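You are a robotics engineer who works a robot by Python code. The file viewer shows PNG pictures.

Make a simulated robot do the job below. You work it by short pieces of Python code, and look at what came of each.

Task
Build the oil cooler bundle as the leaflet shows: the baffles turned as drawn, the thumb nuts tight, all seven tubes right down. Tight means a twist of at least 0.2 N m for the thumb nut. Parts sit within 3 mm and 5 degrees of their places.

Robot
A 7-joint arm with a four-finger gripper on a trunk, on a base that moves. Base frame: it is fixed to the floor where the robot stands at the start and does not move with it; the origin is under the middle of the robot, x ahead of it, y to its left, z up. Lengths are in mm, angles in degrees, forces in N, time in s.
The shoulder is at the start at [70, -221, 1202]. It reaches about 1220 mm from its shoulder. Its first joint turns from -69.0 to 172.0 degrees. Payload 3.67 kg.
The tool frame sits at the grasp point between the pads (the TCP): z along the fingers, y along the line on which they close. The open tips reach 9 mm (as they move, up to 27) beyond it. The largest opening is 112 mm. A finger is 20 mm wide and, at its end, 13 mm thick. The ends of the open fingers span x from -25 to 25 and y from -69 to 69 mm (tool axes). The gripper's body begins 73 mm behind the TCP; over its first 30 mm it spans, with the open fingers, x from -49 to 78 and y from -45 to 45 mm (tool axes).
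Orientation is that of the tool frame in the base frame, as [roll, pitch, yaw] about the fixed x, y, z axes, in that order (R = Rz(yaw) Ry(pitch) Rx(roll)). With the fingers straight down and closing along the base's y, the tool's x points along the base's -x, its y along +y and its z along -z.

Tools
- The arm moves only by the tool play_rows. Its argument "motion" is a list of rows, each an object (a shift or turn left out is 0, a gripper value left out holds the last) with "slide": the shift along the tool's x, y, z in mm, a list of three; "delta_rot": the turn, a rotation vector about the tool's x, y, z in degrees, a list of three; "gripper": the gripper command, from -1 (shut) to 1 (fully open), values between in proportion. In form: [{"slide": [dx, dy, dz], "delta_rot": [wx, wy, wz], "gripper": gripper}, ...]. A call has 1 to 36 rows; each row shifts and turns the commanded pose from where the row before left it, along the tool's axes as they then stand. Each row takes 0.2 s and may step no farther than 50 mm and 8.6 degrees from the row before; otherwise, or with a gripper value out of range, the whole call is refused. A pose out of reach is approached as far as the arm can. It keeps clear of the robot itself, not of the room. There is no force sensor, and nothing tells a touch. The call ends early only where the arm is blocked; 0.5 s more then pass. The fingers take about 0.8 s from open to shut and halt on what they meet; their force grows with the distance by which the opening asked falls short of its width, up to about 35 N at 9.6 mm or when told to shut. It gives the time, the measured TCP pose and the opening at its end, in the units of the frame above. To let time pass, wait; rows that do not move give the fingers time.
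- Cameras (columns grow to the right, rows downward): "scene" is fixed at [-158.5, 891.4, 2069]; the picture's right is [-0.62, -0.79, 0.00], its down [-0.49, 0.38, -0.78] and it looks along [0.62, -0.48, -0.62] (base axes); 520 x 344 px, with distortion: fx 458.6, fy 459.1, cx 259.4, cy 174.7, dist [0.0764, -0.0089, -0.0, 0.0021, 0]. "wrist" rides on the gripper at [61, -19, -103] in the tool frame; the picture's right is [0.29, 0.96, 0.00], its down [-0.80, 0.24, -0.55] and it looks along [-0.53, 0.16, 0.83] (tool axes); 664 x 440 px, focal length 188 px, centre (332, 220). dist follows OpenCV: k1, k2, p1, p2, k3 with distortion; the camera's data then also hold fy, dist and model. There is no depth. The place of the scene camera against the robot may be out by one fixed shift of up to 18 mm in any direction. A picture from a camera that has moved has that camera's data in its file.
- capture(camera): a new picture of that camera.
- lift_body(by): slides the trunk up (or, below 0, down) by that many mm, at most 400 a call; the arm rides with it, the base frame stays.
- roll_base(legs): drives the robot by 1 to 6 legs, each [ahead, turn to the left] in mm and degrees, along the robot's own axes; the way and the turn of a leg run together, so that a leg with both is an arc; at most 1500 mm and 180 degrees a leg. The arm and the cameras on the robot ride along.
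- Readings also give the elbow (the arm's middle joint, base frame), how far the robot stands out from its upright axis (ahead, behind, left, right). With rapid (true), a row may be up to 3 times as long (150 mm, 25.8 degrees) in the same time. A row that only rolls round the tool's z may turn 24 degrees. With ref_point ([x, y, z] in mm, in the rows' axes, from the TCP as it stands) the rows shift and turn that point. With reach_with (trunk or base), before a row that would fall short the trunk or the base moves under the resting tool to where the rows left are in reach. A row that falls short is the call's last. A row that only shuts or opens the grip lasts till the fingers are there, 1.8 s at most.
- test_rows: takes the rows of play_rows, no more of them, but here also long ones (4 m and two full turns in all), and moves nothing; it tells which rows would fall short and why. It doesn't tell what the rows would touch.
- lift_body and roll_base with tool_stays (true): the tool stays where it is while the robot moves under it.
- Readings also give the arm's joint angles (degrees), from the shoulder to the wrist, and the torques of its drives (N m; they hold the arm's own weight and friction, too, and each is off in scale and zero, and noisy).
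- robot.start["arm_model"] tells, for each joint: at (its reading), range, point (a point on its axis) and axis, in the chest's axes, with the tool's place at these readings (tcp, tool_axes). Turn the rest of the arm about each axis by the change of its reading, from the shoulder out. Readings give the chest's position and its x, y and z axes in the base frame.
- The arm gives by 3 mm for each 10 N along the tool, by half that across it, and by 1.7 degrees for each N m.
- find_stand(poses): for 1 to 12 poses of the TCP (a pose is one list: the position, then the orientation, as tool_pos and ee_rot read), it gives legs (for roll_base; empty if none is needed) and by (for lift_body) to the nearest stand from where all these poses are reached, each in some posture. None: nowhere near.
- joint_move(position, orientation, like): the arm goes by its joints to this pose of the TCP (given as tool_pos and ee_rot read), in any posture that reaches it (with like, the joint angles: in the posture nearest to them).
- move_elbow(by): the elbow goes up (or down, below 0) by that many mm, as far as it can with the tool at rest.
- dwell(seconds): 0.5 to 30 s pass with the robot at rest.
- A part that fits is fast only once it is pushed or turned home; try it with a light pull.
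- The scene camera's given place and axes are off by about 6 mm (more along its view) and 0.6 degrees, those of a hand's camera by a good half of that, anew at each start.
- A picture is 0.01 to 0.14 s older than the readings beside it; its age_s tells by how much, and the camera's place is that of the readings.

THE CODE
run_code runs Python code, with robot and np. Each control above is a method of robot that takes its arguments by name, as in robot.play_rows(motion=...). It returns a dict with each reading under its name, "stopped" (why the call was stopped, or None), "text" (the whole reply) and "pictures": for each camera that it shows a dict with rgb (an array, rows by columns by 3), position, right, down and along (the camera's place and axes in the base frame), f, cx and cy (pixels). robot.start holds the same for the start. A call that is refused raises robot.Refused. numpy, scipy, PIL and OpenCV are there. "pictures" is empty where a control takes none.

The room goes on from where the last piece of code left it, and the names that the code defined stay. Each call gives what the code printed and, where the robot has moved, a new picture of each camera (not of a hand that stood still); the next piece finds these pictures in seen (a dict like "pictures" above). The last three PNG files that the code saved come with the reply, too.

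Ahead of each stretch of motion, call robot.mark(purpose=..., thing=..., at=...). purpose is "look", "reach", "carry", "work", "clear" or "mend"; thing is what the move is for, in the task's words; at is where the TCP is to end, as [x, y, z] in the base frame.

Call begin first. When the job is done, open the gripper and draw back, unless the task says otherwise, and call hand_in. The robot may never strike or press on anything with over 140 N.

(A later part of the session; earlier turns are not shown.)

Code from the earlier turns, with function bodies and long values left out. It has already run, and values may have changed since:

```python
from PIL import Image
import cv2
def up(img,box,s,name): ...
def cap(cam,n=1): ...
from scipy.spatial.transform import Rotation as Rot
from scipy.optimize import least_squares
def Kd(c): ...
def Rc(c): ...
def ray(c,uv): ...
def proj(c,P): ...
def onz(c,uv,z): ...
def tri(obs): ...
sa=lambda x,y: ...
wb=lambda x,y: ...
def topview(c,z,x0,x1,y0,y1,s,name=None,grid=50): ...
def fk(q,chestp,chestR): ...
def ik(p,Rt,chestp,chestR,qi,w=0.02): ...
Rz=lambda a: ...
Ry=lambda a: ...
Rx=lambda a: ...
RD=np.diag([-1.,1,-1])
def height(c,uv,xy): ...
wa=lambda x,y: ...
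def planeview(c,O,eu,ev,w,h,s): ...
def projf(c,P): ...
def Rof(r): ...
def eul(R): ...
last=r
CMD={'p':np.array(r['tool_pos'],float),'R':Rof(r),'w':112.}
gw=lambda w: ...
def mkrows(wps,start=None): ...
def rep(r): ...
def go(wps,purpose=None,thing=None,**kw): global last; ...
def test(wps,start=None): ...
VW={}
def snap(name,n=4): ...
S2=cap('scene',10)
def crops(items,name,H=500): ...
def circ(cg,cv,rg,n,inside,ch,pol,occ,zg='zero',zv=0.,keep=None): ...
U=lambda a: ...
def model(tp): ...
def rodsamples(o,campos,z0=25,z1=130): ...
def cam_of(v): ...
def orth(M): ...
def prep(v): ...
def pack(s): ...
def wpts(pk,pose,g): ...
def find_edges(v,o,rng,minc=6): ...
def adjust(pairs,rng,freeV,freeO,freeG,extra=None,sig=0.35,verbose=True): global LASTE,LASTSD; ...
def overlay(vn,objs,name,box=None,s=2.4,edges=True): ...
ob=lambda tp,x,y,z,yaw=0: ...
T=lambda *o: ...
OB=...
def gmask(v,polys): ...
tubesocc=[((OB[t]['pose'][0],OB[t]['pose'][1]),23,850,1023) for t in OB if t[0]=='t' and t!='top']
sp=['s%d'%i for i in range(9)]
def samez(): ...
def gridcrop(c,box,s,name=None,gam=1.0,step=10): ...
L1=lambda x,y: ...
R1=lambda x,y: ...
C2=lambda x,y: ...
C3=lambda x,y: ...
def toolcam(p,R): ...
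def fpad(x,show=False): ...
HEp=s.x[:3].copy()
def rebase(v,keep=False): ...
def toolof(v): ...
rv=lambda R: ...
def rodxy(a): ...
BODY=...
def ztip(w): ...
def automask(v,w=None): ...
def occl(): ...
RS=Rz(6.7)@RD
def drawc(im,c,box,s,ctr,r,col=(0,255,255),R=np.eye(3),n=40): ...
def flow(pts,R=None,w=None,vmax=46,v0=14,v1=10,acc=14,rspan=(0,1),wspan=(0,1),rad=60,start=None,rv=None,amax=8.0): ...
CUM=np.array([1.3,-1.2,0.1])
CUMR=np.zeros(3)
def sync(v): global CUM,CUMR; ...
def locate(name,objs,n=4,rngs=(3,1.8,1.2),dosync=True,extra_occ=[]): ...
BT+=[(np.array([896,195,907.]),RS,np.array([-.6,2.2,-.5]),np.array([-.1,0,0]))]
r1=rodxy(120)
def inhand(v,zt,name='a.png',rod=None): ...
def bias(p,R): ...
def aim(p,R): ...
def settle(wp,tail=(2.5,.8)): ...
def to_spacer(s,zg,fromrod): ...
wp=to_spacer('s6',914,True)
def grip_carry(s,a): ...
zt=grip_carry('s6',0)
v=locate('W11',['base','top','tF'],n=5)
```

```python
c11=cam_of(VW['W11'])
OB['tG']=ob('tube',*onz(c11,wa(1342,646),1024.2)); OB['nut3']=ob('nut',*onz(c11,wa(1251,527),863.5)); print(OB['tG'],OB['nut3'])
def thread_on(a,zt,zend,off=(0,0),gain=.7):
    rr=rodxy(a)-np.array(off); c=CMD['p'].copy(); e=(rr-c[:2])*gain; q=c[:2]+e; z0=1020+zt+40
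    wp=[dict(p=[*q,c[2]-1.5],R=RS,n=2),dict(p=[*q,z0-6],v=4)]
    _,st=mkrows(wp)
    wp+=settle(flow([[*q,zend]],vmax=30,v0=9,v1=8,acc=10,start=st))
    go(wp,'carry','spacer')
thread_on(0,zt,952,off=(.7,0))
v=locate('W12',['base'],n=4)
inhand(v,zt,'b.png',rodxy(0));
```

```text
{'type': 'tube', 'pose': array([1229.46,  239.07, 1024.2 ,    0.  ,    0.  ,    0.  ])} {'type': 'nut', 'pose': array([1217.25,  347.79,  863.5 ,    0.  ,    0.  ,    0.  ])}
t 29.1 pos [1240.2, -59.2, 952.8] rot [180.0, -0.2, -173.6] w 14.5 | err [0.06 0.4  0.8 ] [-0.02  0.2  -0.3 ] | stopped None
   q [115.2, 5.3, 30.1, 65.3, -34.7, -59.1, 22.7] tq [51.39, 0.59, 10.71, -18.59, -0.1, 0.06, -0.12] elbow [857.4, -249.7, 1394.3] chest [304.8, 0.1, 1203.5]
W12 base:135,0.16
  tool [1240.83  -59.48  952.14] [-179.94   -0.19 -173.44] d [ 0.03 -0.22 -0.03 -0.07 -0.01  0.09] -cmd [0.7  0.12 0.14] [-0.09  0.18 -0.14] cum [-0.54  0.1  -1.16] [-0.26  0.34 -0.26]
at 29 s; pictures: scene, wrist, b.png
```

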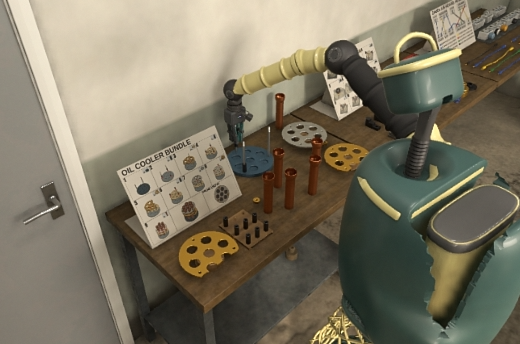

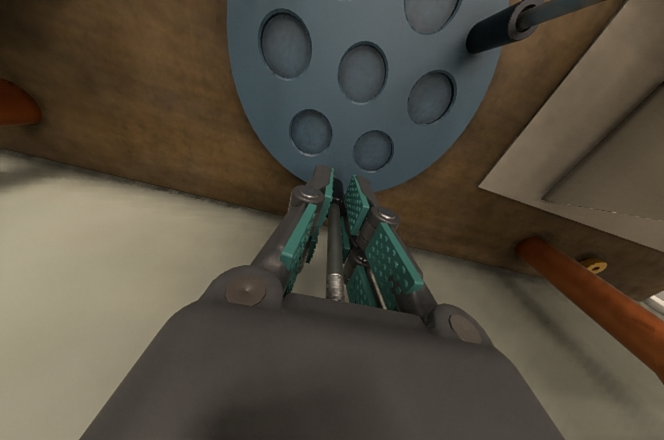

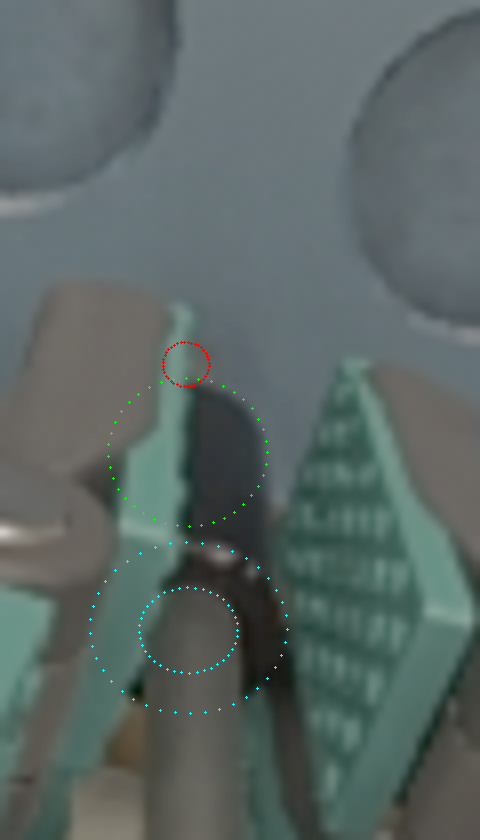

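```python
def release_fetch(s,zg,name):
    go([dict(w=20),dict(w=34)],'clear','spacer')
    go(to_spacer(s,zg,True),'reach','spacer')
    v=locate(name,['A','base','nut1']+[k for k in sp if not OB[k].get('gone')])
    print('off',OB[s]['pose'][:2]-CMD['p'][:2]); return v
v=release_fetch('s8',914,'W13')
```

```text
t 30.1 pos [1241.6, -58.7, 953.0] rot [180.0, -0.2, -173.6] w 34.4 | err [0.77 0.78 0.86] [ 0.06  0.02 -0.16] | stopped None
   q [115.3, 5.3, 30.1, 65.3, -34.6, -59.1, 22.7] tq [52.75, 0.69, 11.43, -18.56, 0.06, -0.05, -0.2] elbow [859.8, -248.6, 1395.6] chest [304.7, 0.1, 1203.5]
t 34.4 pos [889.3, 237.7, 912.8] rot [180.0, -0.1, -173.6] w 34.4 | err [-2.17  0.19 -0.3 ] [ 0.13 -0.14 -0.11] | stopped None
   q [130.2, -16.1, 41.6, 101.0, -37.8, -37.3, 64.6] tq [37.2, 10.96, 8.31, -13.1, 0.08, -0.11, -0.12] elbow [772.2, -52.5, 1501.5] chest [306.5, 0.8, 1203.1]
W13 A:139,0.19 base:74,0.17 nut1:13,0.18 s3:18,0.33 s4:14,0.43 s5:16,0.17 s8:20,0.62
  tool [889.13 237.62 912.64] [-179.94   -0.26 -173.44] d [ 0.01  0.11 -0.05 -0.06  0.07  0.1 ] -cmd [-2.35  0.11 -0.46] [0.05 0.   0.05] cum [-2.89  0.21 -1.62] [-0.21  0.34 -0.2 ]
off [2.2  1.42]
at 34 s; pictures: scene, wrist
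```

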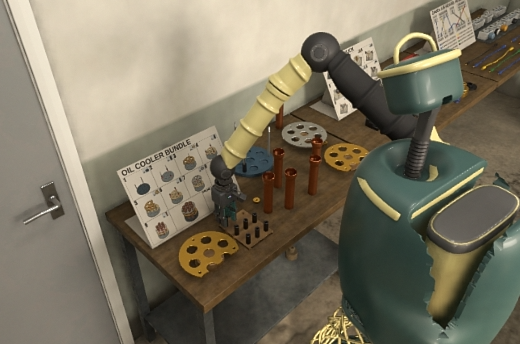

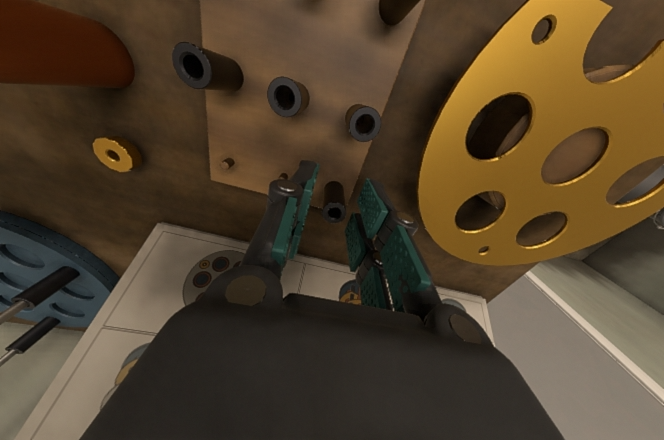

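```python
def refit(vn,on,idx=[0,1],rngs=(2,1.2)):
    b=OB[on]['pose'].copy()
    for rg in rngs: out=adjust([(vn,on)],rg,{},{on:idx},[],verbose=False)
    print('refit',on,OB[on]['pose'],OB[on]['pose']-b,out)
refit('W13','s8')
zt=grip_carry('s8',240)
v=locate('W14',['base','top','tF','B'],n=5)
print(rodxy(240),zt)
inhand(v,zt,'b.png',rodxy(240)); overlay('W14',['base','top','tF','B','tG'],'a.png');
```

```text
refit s8 [890.98 239.5  899.07   0.     0.     0.  ] [-0.35  0.46  0.    0.    0.    0.  ] {('W13', 's8'): (20, 0.24)}
t 35.6 pos [892.7, 238.3, 913.9] rot [180.0, -0.2, -173.6] w 14.3 | err [ 2.28 -0.63  1.26] [ 0.06 -0.05 -0.16] | stopped None
   q [130.0, -16.2, 41.5, 100.7, -37.7, -37.5, 64.4] tq [36.91, 10.06, 9.36, -13.57, -0.06, 0.01, -0.28] elbow [769.2, -52.9, 1500.5] chest [306.5, 0.8, 1203.0]
t 39.6 pos [1121.7, -151.6, 1077.9] rot [180.0, -0.2, -173.6] w 14.3 | err [ 2.07 -1.05 -1.64] [ 0.06 -0.04 -0.17] | stopped None
   q [132.8, 20.4, 32.6, 90.5, -43.1, -60.5, 29.3] tq [44.64, -3.38, 15.58, -16.95, 0.23, -0.09, -0.27] elbow [756.8, -382.7, 1515.0] chest [306.5, 0.3, 1203.0]
W14 base:145,0.18 top:201,0.14 tF:15,0.52
  tool [1121.67 -151.68 1078.8 ] [ 180.     -0.29 -173.46] d [ 0.6  -0.2   0.39 -0.02  0.05  0.05] -cmd [ 2.04 -1.14 -0.74] [ 0.05  0.05 -0.03] cum [-0.85 -0.92 -2.36] [-0.16  0.39 -0.23]
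[1122.62 -150.6 ] 13.576850137726638
at 40 s; pictures: scene, wrist, b.png, a.png
```

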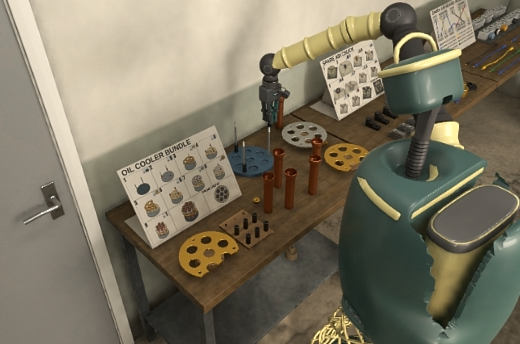

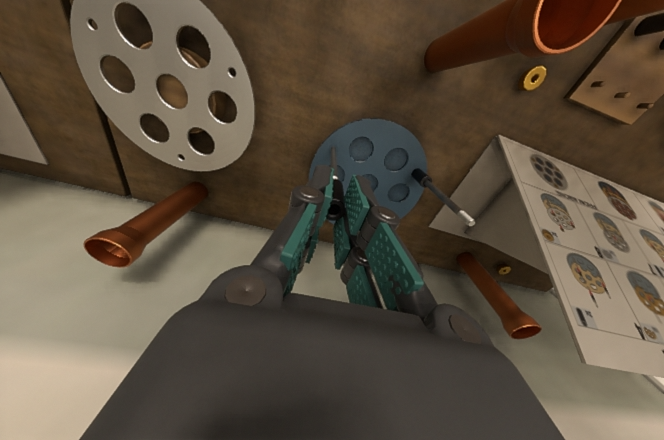

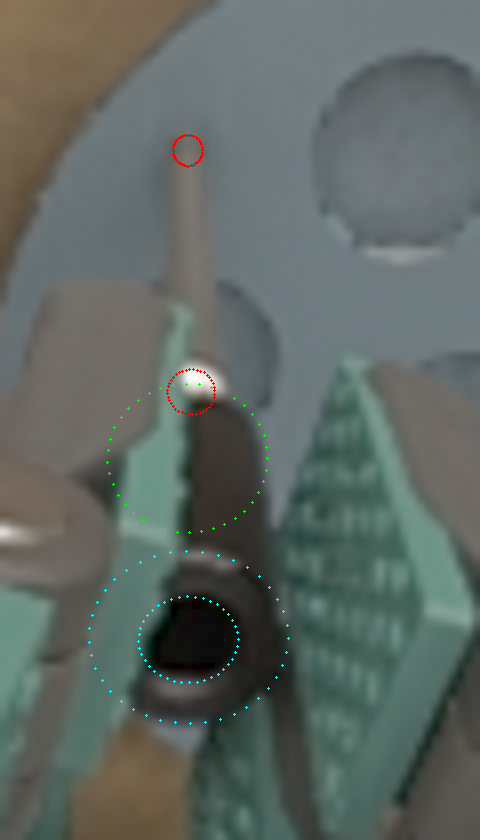

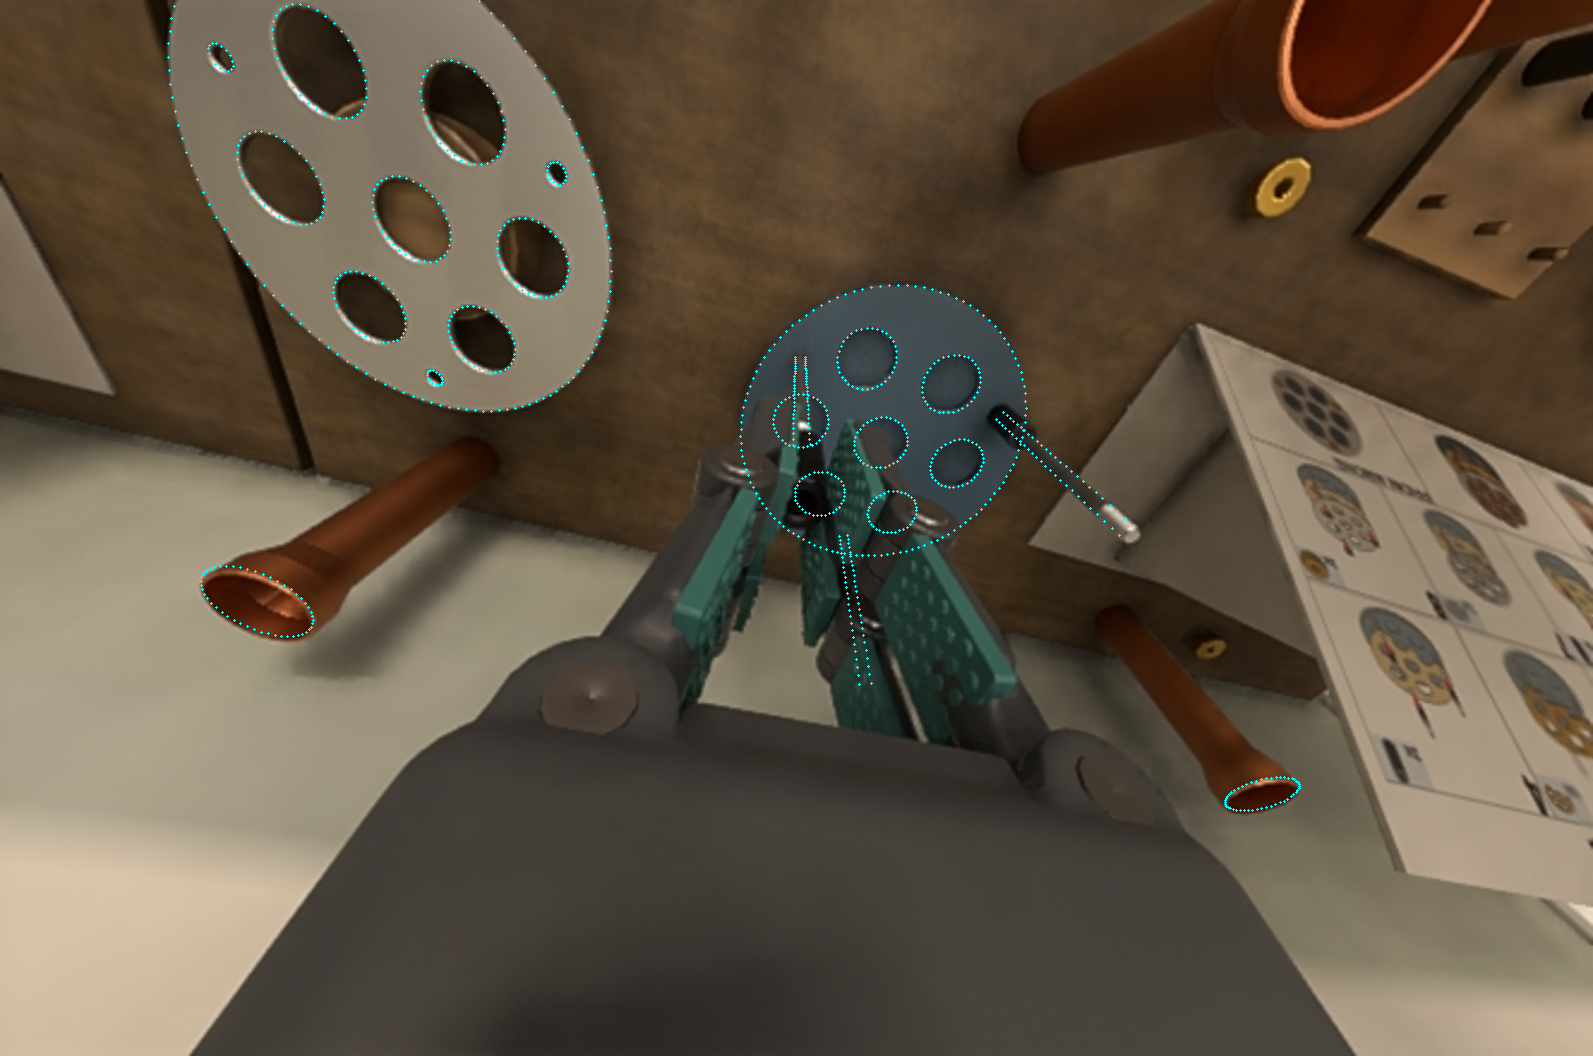

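```python
thread_on(240,zt,952,off=(.9,0))
v=locate('W15',['base','top','tF'],n=4)
inhand(v,zt,'b.png',rodxy(240));
```

```text
t 42.6 pos [1121.6, -149.3, 952.7] rot [179.9, 0.4, -173.0] w 14.3 | err [-0.1   1.62  0.7 ] [ 0.15 -0.39  0.3 ] | stopped None
   q [125.0, 18.5, 29.6, 91.6, -47.1, -50.1, 31.6] tq [45.13, -2.38, 14.48, -12.53, 0.22, -0.35, -0.18] elbow [801.1, -368.8, 1461.6] chest [304.7, -0.4, 1202.2]
W15 base:101,0.25 top:119,0.23
  tool [1122.14 -149.83  952.45] [-179.97    0.27 -173.05] d [ 0.63 -0.3  -0.24 -0.1   0.04 -0.03] -cmd [0.44 1.09 0.45] [ 0.   -0.27  0.25] cum [-0.41  0.17 -1.91] [-0.16  0.12  0.01]
at 43 s; pictures: scene, wrist, b.png
```

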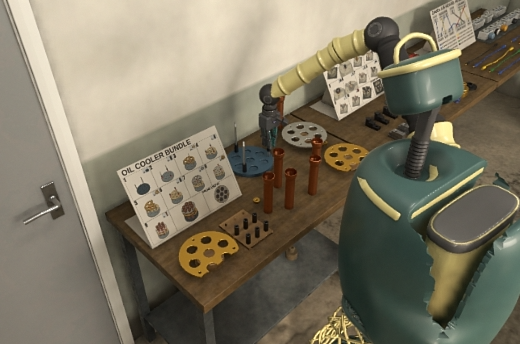

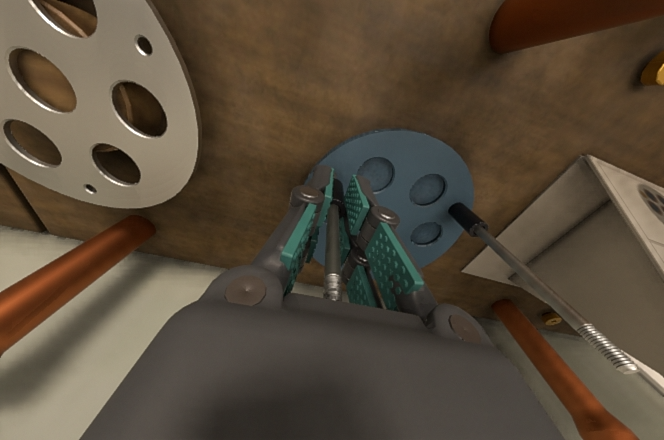

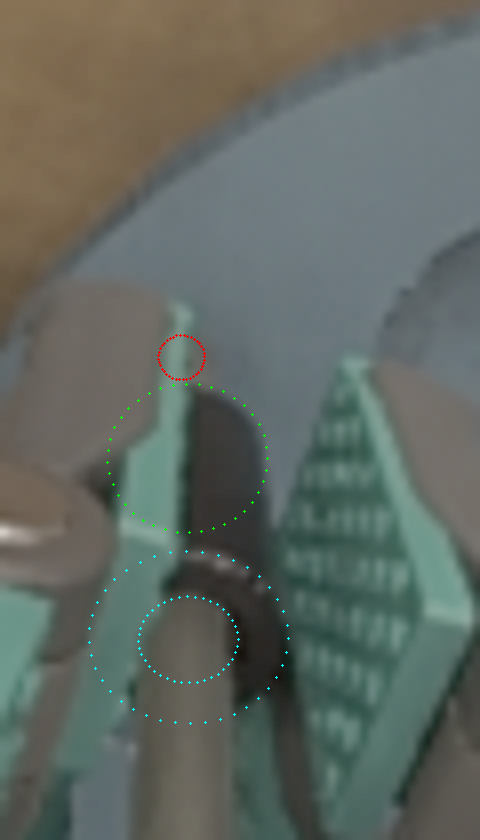

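```python
S0=VW['S0']; prep(S0); S0['occl']=tubesocc
# coarse alignment from a few points
kp=[(OB['A']['pose'][:3],sa(477,732)),(OB['top']['pose'][:3],sa(858,256)),(OB['tA']['pose'][:3],sa(716,421)),(OB['tB']['pose'][:3],sa(804,408)),(OB['tC']['pose'][:3],sa(901,354)),(OB['tF']['pose'][:3],sa(760,102)),(OB['nut1']['pose'][:3],sa(666,519)),(np.r_[rodxy(120),1020],sa(615,287)),(np.r_[rodxy(240),1020],sa(717,228))]
def f(d):
    S0['d']=d; c=cam_of(S0); return np.r_[np.concatenate([(projf(c,P)[0]-uv)/.4 for P,uv in kp]),d[:3]/12,d[3:]/.6]
s=least_squares(f,np.zeros(6)); S0['d']=s.x.copy(); print(s.x,s.fun[:18]*.4)
m=np.zeros((344,520),np.uint8); cv2.fillPoly(m,[np.array([(345,140),(356,140),(400,130),(400,190),(345,185)])],1); cv2.fillPoly(m,[np.array([(116,170),(215,124),(243,195),(152,249)])],1); S0['mask']=m>0
for rg in (1.5,1): adjust([('S0',o) for o in['A','B','top','base','tA','tB','tC','tD','tE','tF']],rg,{'S0':(12,.6)},{},[])
print(S0['d']); SC=cam_of(S0)
def scene(n=6):
    q=cap('scene',n); c=dict(SC); c['rgb']=q['rgb']; c['flt']=q['flt']; c.pop('spl',None); c.pop('mask',None); return c
def drawpts(im,c,box,s,P,col=(0,255,255),r=1):
    for uv in projf(c,P):
        if abs(uv).max()<3000: cv2.circle(im,(int(round((uv[0]-box[0]+.5)*s-.5)),int(round((uv[1]-box[1]+.5)*s-.5))),r,col,-1)
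def boxedges(lo,hi,n=14):
    P=[]
    for ax in range(3):
        o=[i for i in range(3) if i!=ax]
        for a in(lo[o[0]],hi[o[0]]):
            for b in(lo[o[1]],hi[o[1]]):
                for t in np.linspace(lo[ax],hi[ax],n):
                    q=np.zeros(3);q[ax]=t;q[o[0]]=a;q[o[1]]=b;P.append(q)
    return np.array(P)
ims=[]
for S,vn,box in((S0,'W0',(335,90,410,190)),(S2,'W2',(240,75,315,175))):
    p,R=toolof(VW[vn]); im=gridcrop(S,box,11,gam=.7)
    drawpts(im,SC,box,11,boxedges([-30,-45,-135],[30,45,-73])@R.T+p)
    drawpts(im,SC,box,11,np.array([HEp,[0,0,-221.5],[0,0,0]])@R.T+p,(255,0,0),4)
    Wc=R@np.array([0,0,-221.5])+p; drawc(im,SC,box,11,Wc,45,R=Rc(SC)); ims.append(im)
Image.fromarray(np.hstack(ims)).save('a.png')
```

```text
[17.14 -1.64  2.09 -0.04  0.21  0.12] [ 0.07  0.04 -0.3  -0.06 -0.27  0.36 -0.03 -0.31  0.01 -0.4   0.52  0.29  0.11  0.01 -0.07 -0.16 -0.02  0.24]
S0/A:186,0.13 S0/B:83,0.10 S0/top:198,0.11 S0/base:253,0.25 S0/tA:35,0.24 S0/tB:46,0.64 S0/tC:40,0.46 S0/tD:41,0.68 S0/tE:33,0.76 S0/tF:26,0.76
S0/A:186,0.13 S0/B:78,0.10 S0/top:198,0.11 S0/base:245,0.23 S0/tA:33,0.27 S0/tB:36,0.51 S0/tC:41,0.47 S0/tD:30,0.59 S0/tE:27,0.64 S0/tF:17,0.61
[13.43 -6.21 -2.2   0.07  0.    0.19]
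at 43 s; pictures: a.png
```

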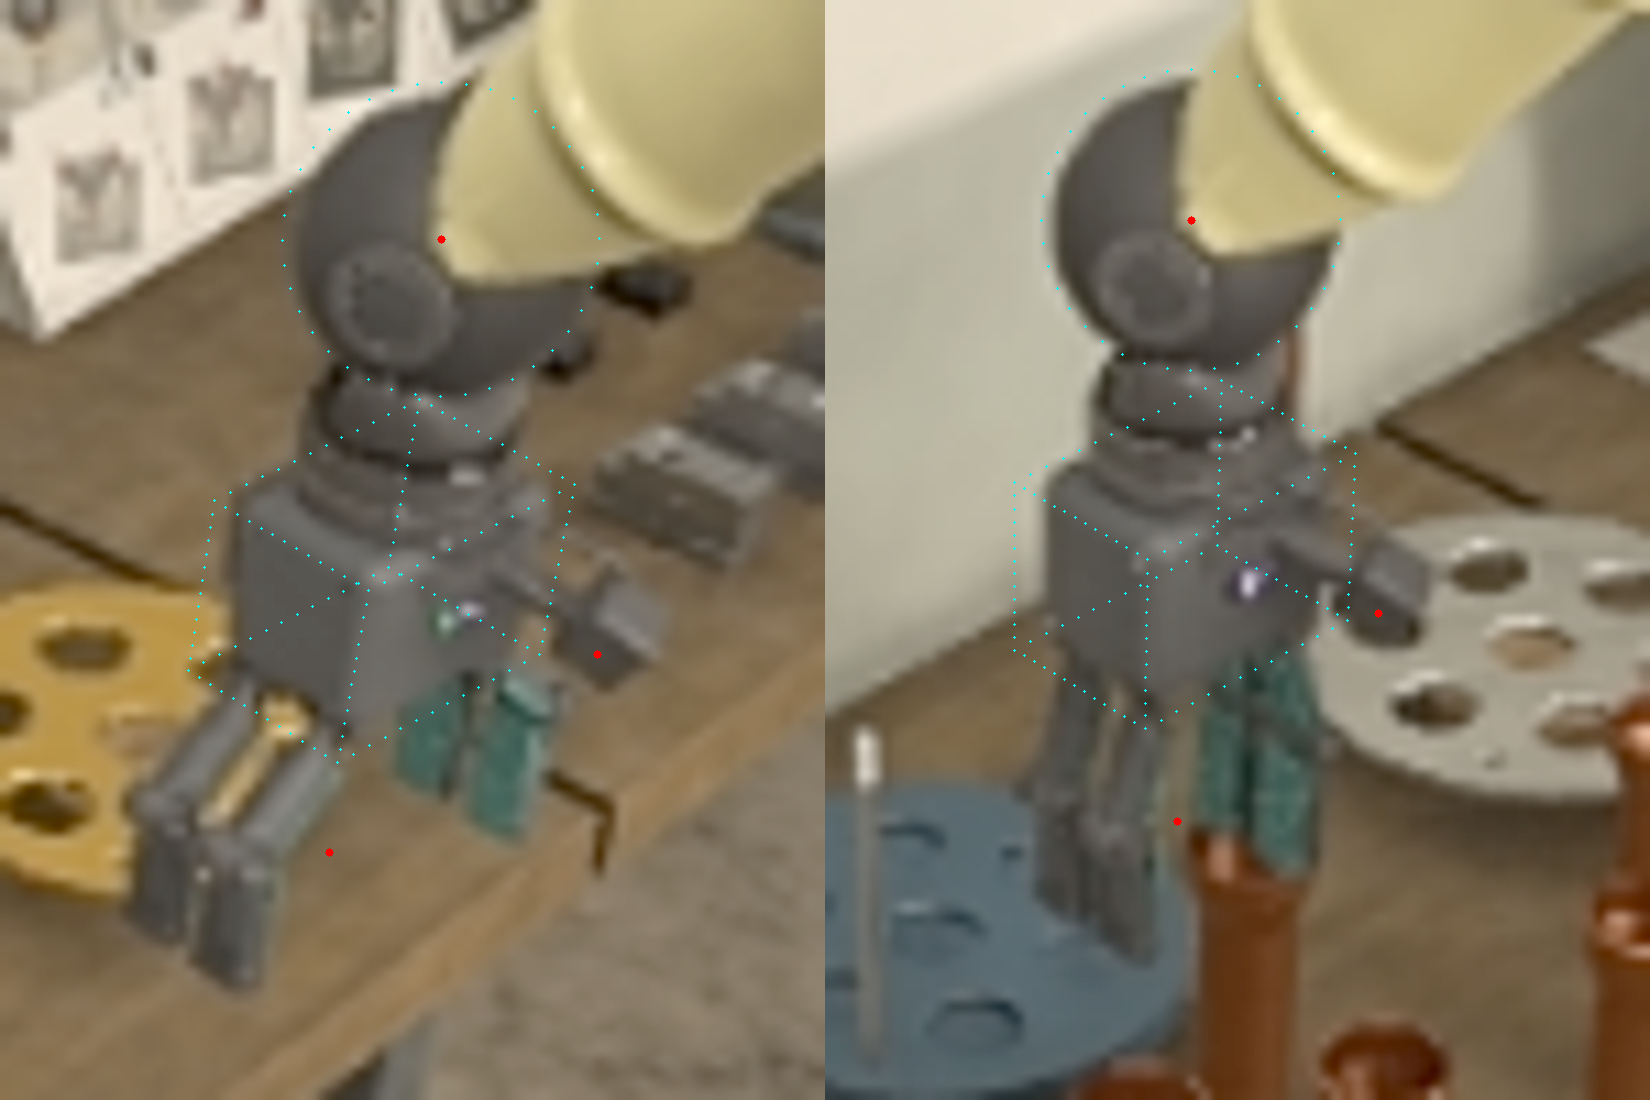

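```python
def localview(vn,on,dz,half=110,s=3.6,circles=(),gam=.6):
    c=cam_of(VW[vn]); o=OB[on]['pose']; ex=U(o[5]); ey=U(o[5]+90)
    im=planeview(c,o[:3]+[0,0,dz]+half*ex+half*ey,-ey,-ex,2*half,2*half,s); im=(255*(im/255.)**gam).astype(np.uint8)
    for r in circles:
        for a in range(0,360,5): cv2.circle(im,(int((half+r*np.cos(np.radians(a)))*s),int((half+r*np.sin(np.radians(a)))*s)),1,(0,255,255),-1)
    return im
Image.fromarray(np.hstack([localview('W3','A',-2.5,circles=(45,50)),localview('W1','B',-2.5,circles=(45,50))])).save('a.png')
Image.fromarray(np.hstack([localview('W15','top',-4,circles=(45,50)),localview('W14','top',-4,circles=(45,50))])).save('b.png')
box=(500,20,664,200); v=VW['W10']; c=cam_of(v); im=gridcrop(v,box,6,gam=.5); o=OB['A']['pose']
for dz,col in((0,(0,255,255)),(-3,(255,0,0))): drawc(im,c,box,6,o[:3]+[0,0,dz],102.45,col,n=200)
box=(130,0,230,180); v=VW['W15']; c=cam_of(v); im2=gridcrop(v,box,6,gam=.5); o=OB['top']['pose']
for dz,col in((0,(0,255,255)),(-4,(255,0,0))): drawc(im2,c,box,6,o[:3]+[0,0,dz],104.45,col,n=200)
Image.fromarray(np.hstack([im,im2])).save('c.png')
```

```text
at 43 s; pictures: a.png, b.png, c.png
```

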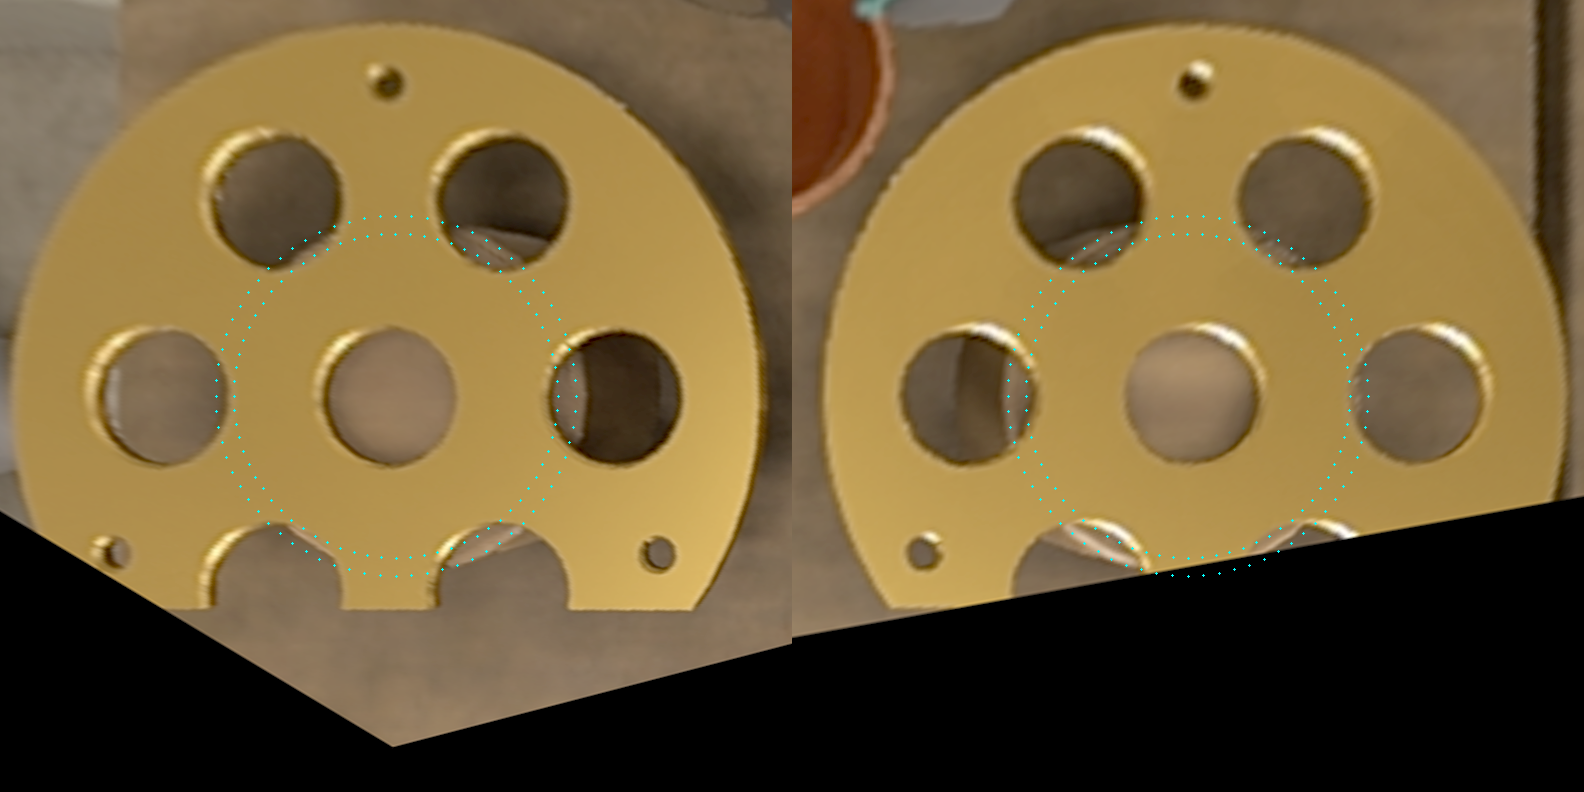

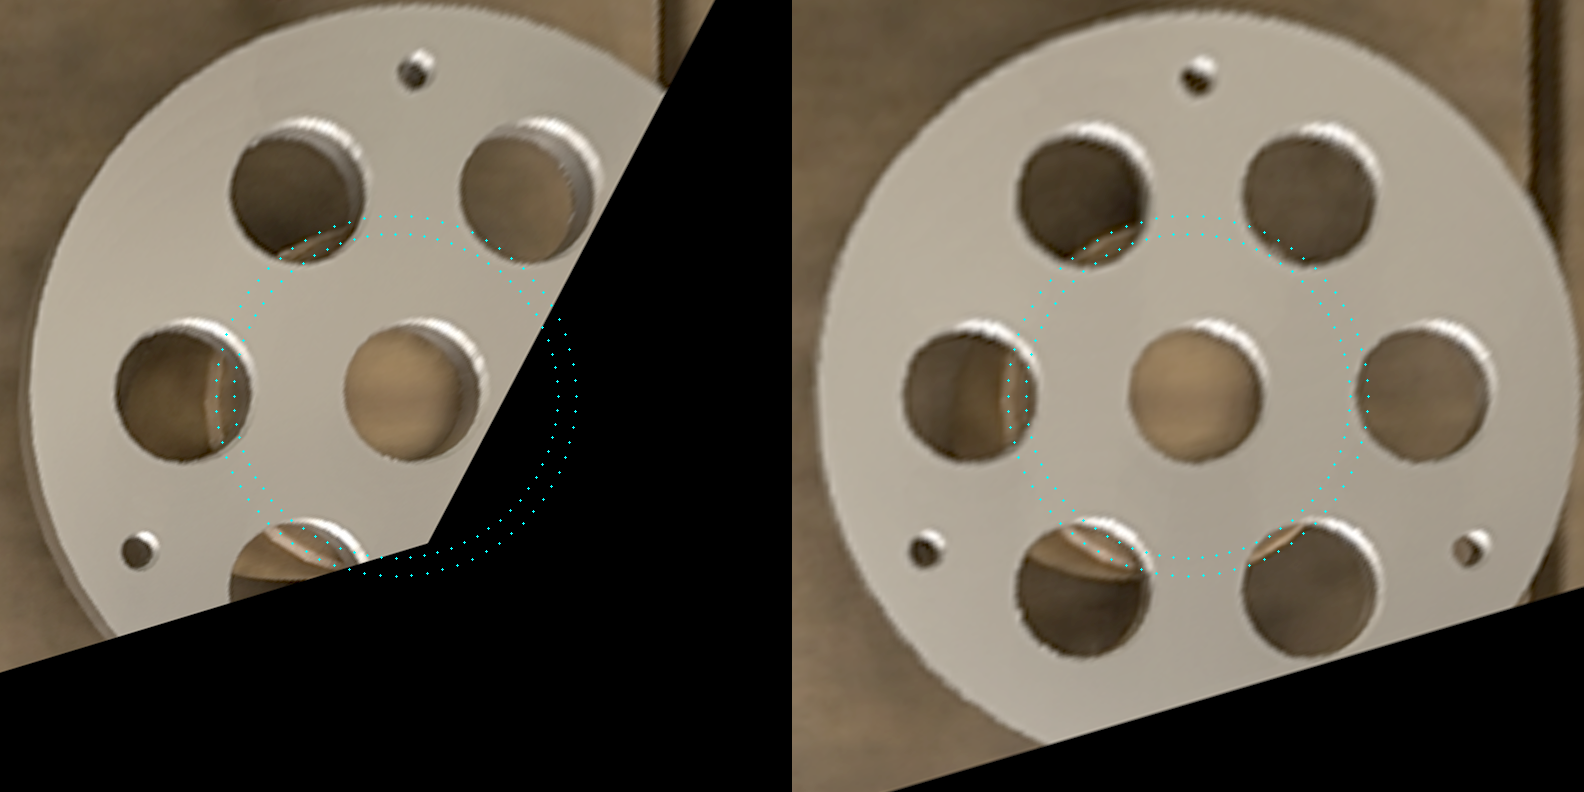

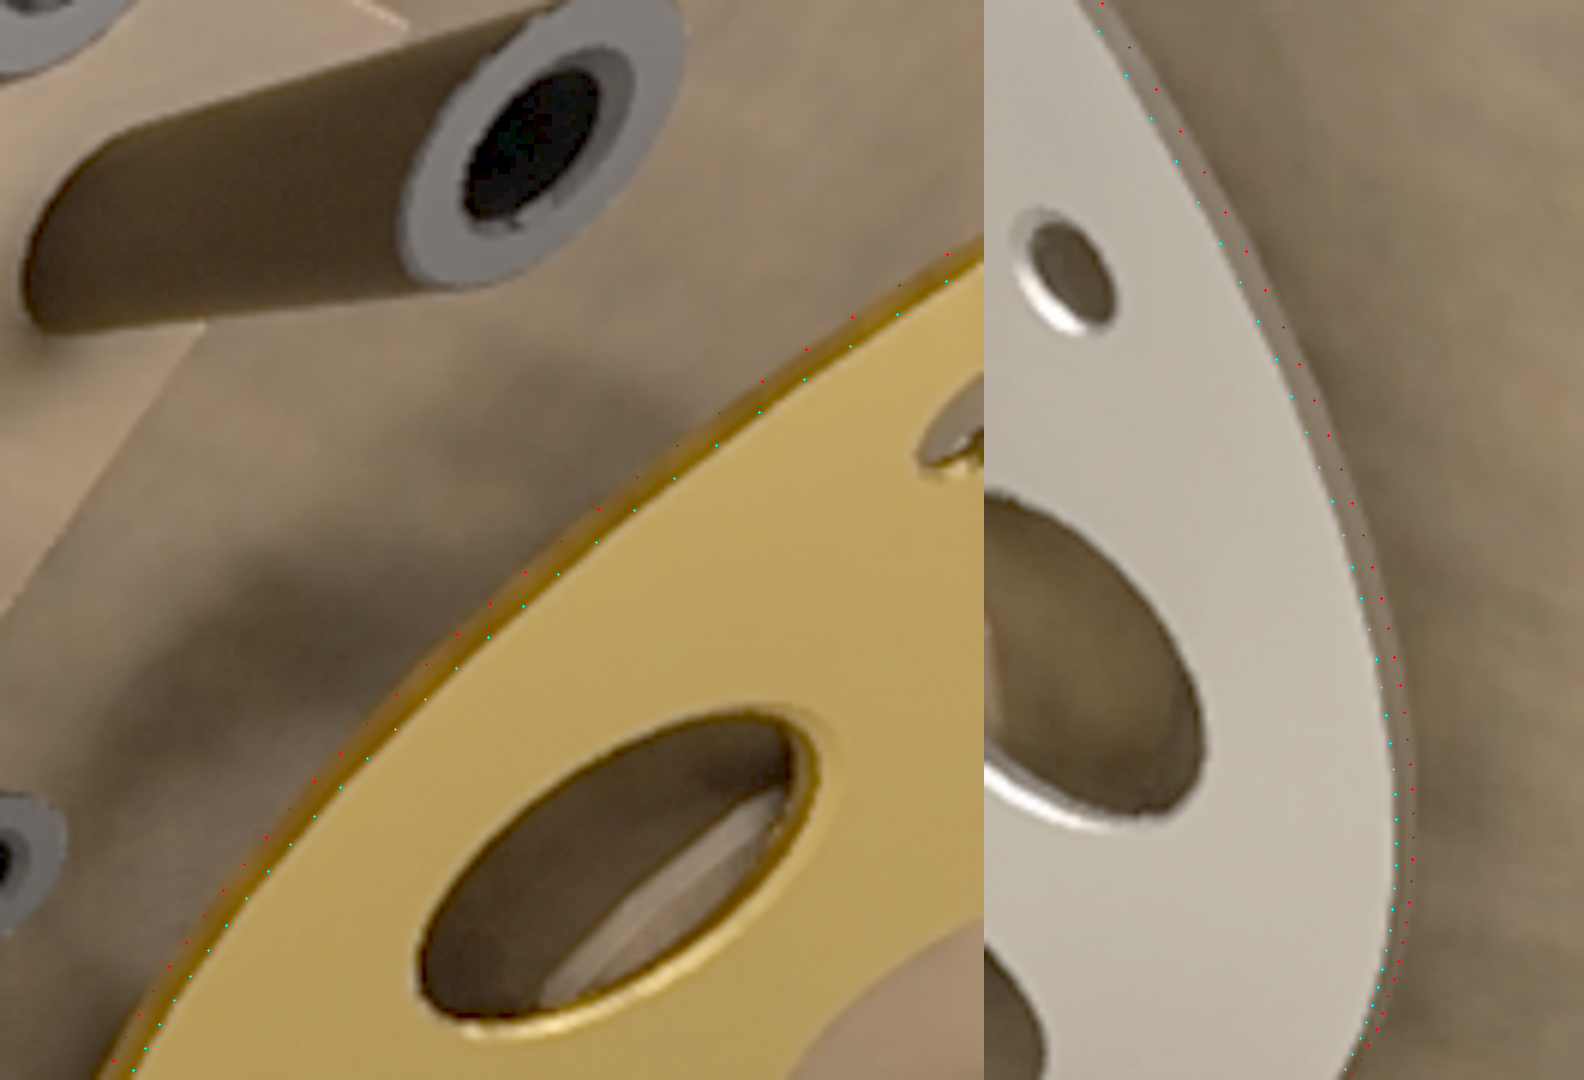

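```python
def tooth_pose(o,z,xg=-74.5):
    return np.r_[o[:2]+xg*U(o[5])[:2],z], Rz(o[5])@RD
pg,Rg=tooth_pose(OB['B']['pose'],935)
p,R=aim(pg,Rg); c=CMD['p']
wp=settle(flow([[c[0],c[1],1082],[900,-350,1078],[p[0],p[1],1000],p],R=R,w=42,rad=30))
test(wp)
go([dict(w=20),dict(w=34)],'clear','spacer')
wp=settle(flow([[c[0],c[1],1082],[900,-350,1078],[p[0],p[1],1000],p],R=R,w=42,rad=30))
go(wp,'reach','baffle')
v=locate('W16',['B','top','base'],n=6)
overlay('W16',['B','top','base'],'a.png');
```

```text
18 every row is in reach
t 43.6 pos [1121.3, -149.5, 952.5] rot [179.8, 0.3, -173.0] w 34.1 | err [-0.84  0.33  0.05] [ 0.23 -0.    0.06] | stopped None
   q [125.0, 18.6, 29.6, 91.6, -47.1, -50.1, 31.6] tq [45.63, -1.93, 13.57, -14.14, 0.01, 0.03, -0.33] elbow [801.1, -368.8, 1461.6] chest [304.5, -0.3, 1202.2]
t 47.6 pos [811.5, -409.4, 933.8] rot [-179.9, -0.3, -173.5] w 42.5 | err [-1.29  0.64  0.71] [ 0.02  0.17 -0.22] | stopped None
   q [156.6, 49.5, -3.1, 131.6, -76.9, -44.1, 37.3] tq [24.41, -18.07, 13.98, -5.75, 0.07, 0.02, -0.12] elbow [548.0, -618.7, 1496.2] chest [304.3, -0.6, 1202.6]
W16 B:43,0.17
  tool [ 810.49 -409.95  933.42] [-179.86   -0.39 -173.55] d [-0.22 -0.03 -0.2  -0.02  0.08 -0.01] -cmd [-2.3   0.09  0.33] [-0.03  0.25 -0.27] cum [-2.71  0.26 -1.58] [-0.19  0.37 -0.26]
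at 48 s; pictures: scene, wrist, a.png
```

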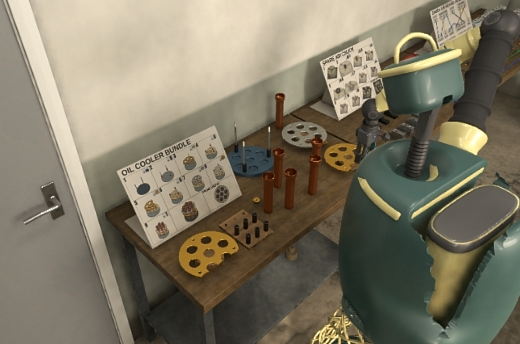

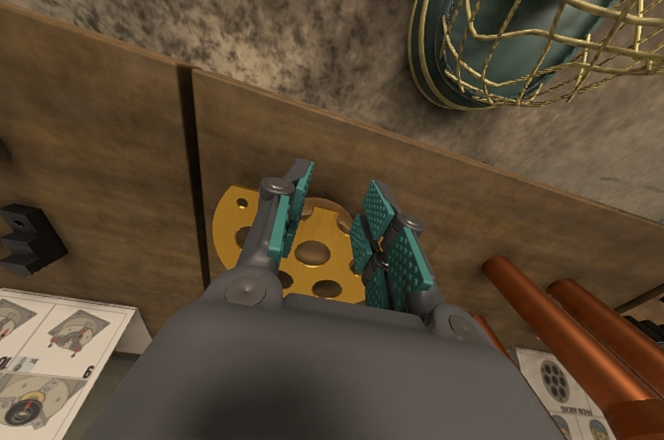

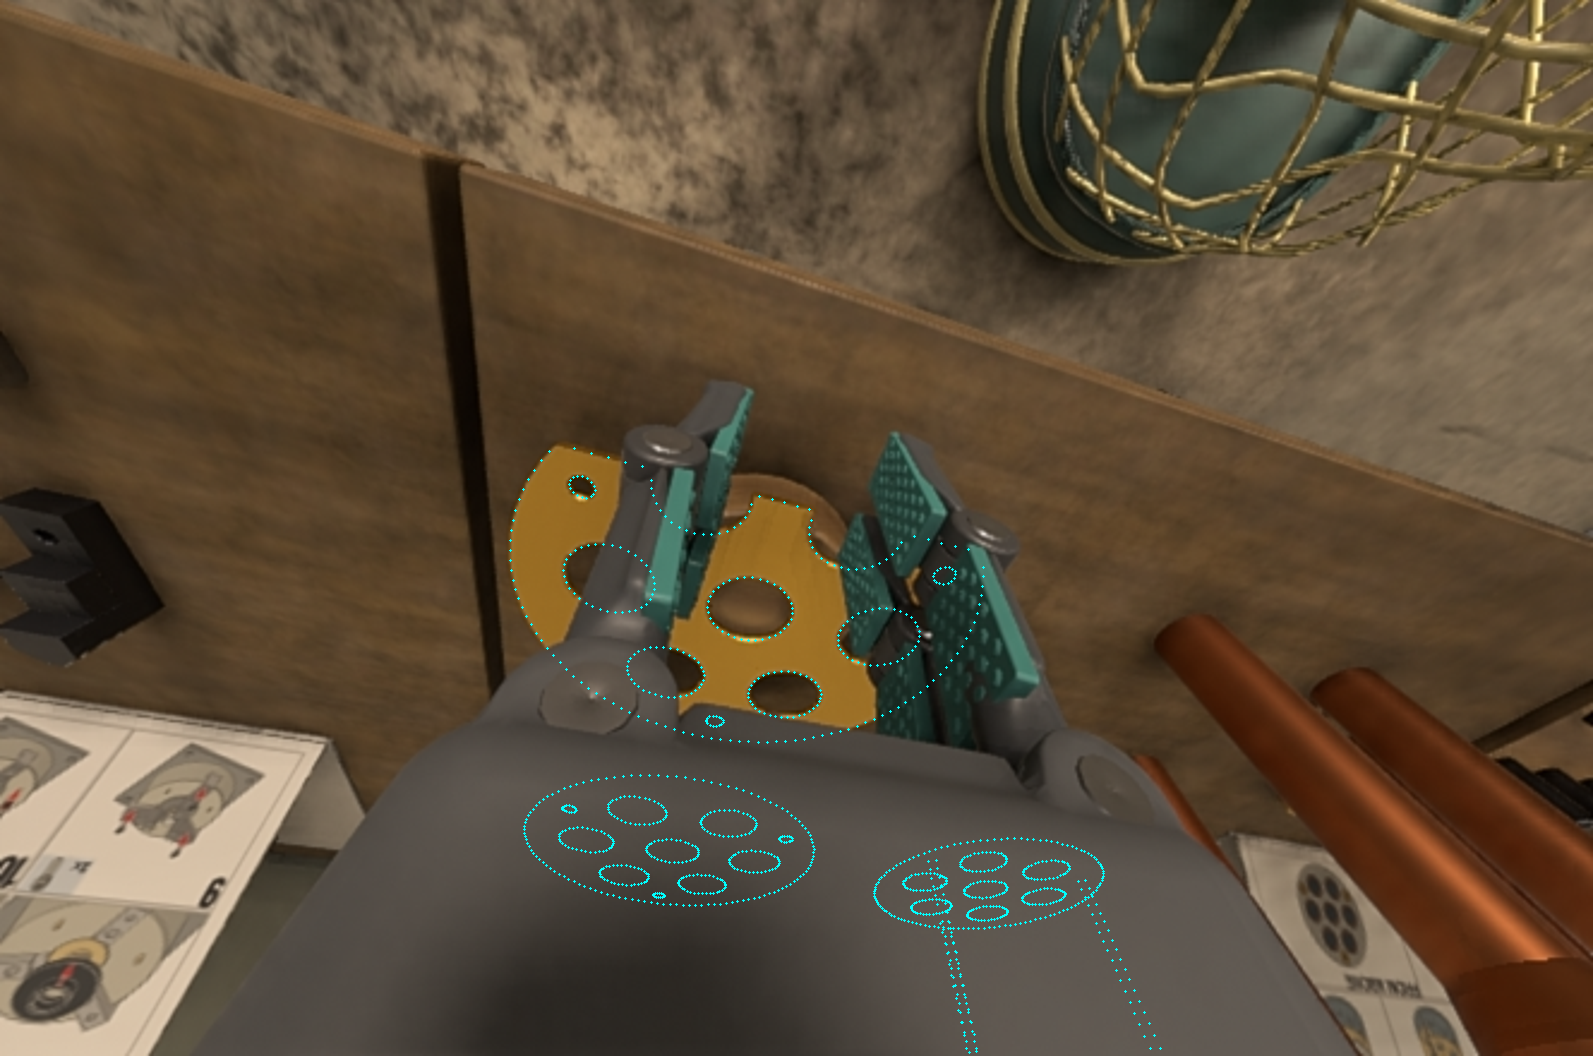

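```python
_automask0=automask
def automask(v,w=None):
    _automask0(v,w); f=v.get('flt',v['rgb'].astype(float)); f=cv2.GaussianBlur(f,(0,0),.6)
    fing=(f[...,0]-f[...,2])<0.16*f[...,0]+2
    blue=(f[...,2]-f[...,0]>0.12*f[...,2])&(f[...,2]>f[...,1]*1.02)
    m=cv2.dilate(v['mask'].astype(np.uint8),np.ones((5,5),np.uint8))>0
    m2=cv2.morphologyEx((m&fing&~blue).astype(np.uint8),cv2.MORPH_CLOSE,np.ones((3,3),np.uint8))
    body=np.zeros(m.shape,np.uint8); cv2.fillPoly(body,[np.round(np.array(BODY)/2.4).astype(np.int32)],1)
    v['mask']=(cv2.dilate(m2,np.ones((3,3),np.uint8))>0)|(body>0)
v=VW['W16']; automask(v)
for rg in (1.5,1.2): adjust([('W16','B')],rg,{'W16':(.7,.15)},{},[])
print(toolof(v)[0],eul(toolof(v)[1])); sync(v)
c=cam_of(v); box=(270,180,380,300); im=gridcrop(v,box,10,gam=.6); o=OB['B']['pose']
drawc(im,c,box,10,[o[0],o[1],882.5],50,(255,0,0),n=120); drawc(im,c,box,10,[o[0],o[1],854],50,(0,255,0),n=120); drawc(im,c,box,10,[o[0],o[1],884.6],48,(0,255,255),n=120)
Image.fromarray(im).save('a.png')
im=v['rgb'].copy(); im[v['mask']]=(im[v['mask']]*.5+[100,0,100]).astype(np.uint8); up(im,(150,120,520,340),3.5,'b.png')
```

```text
W16/B:88,0.15
W16/B:89,0.16
[ 810.52 -409.86  933.39] [-179.86   -0.41 -173.54]
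at 48 s; pictures: a.png, b.png
```

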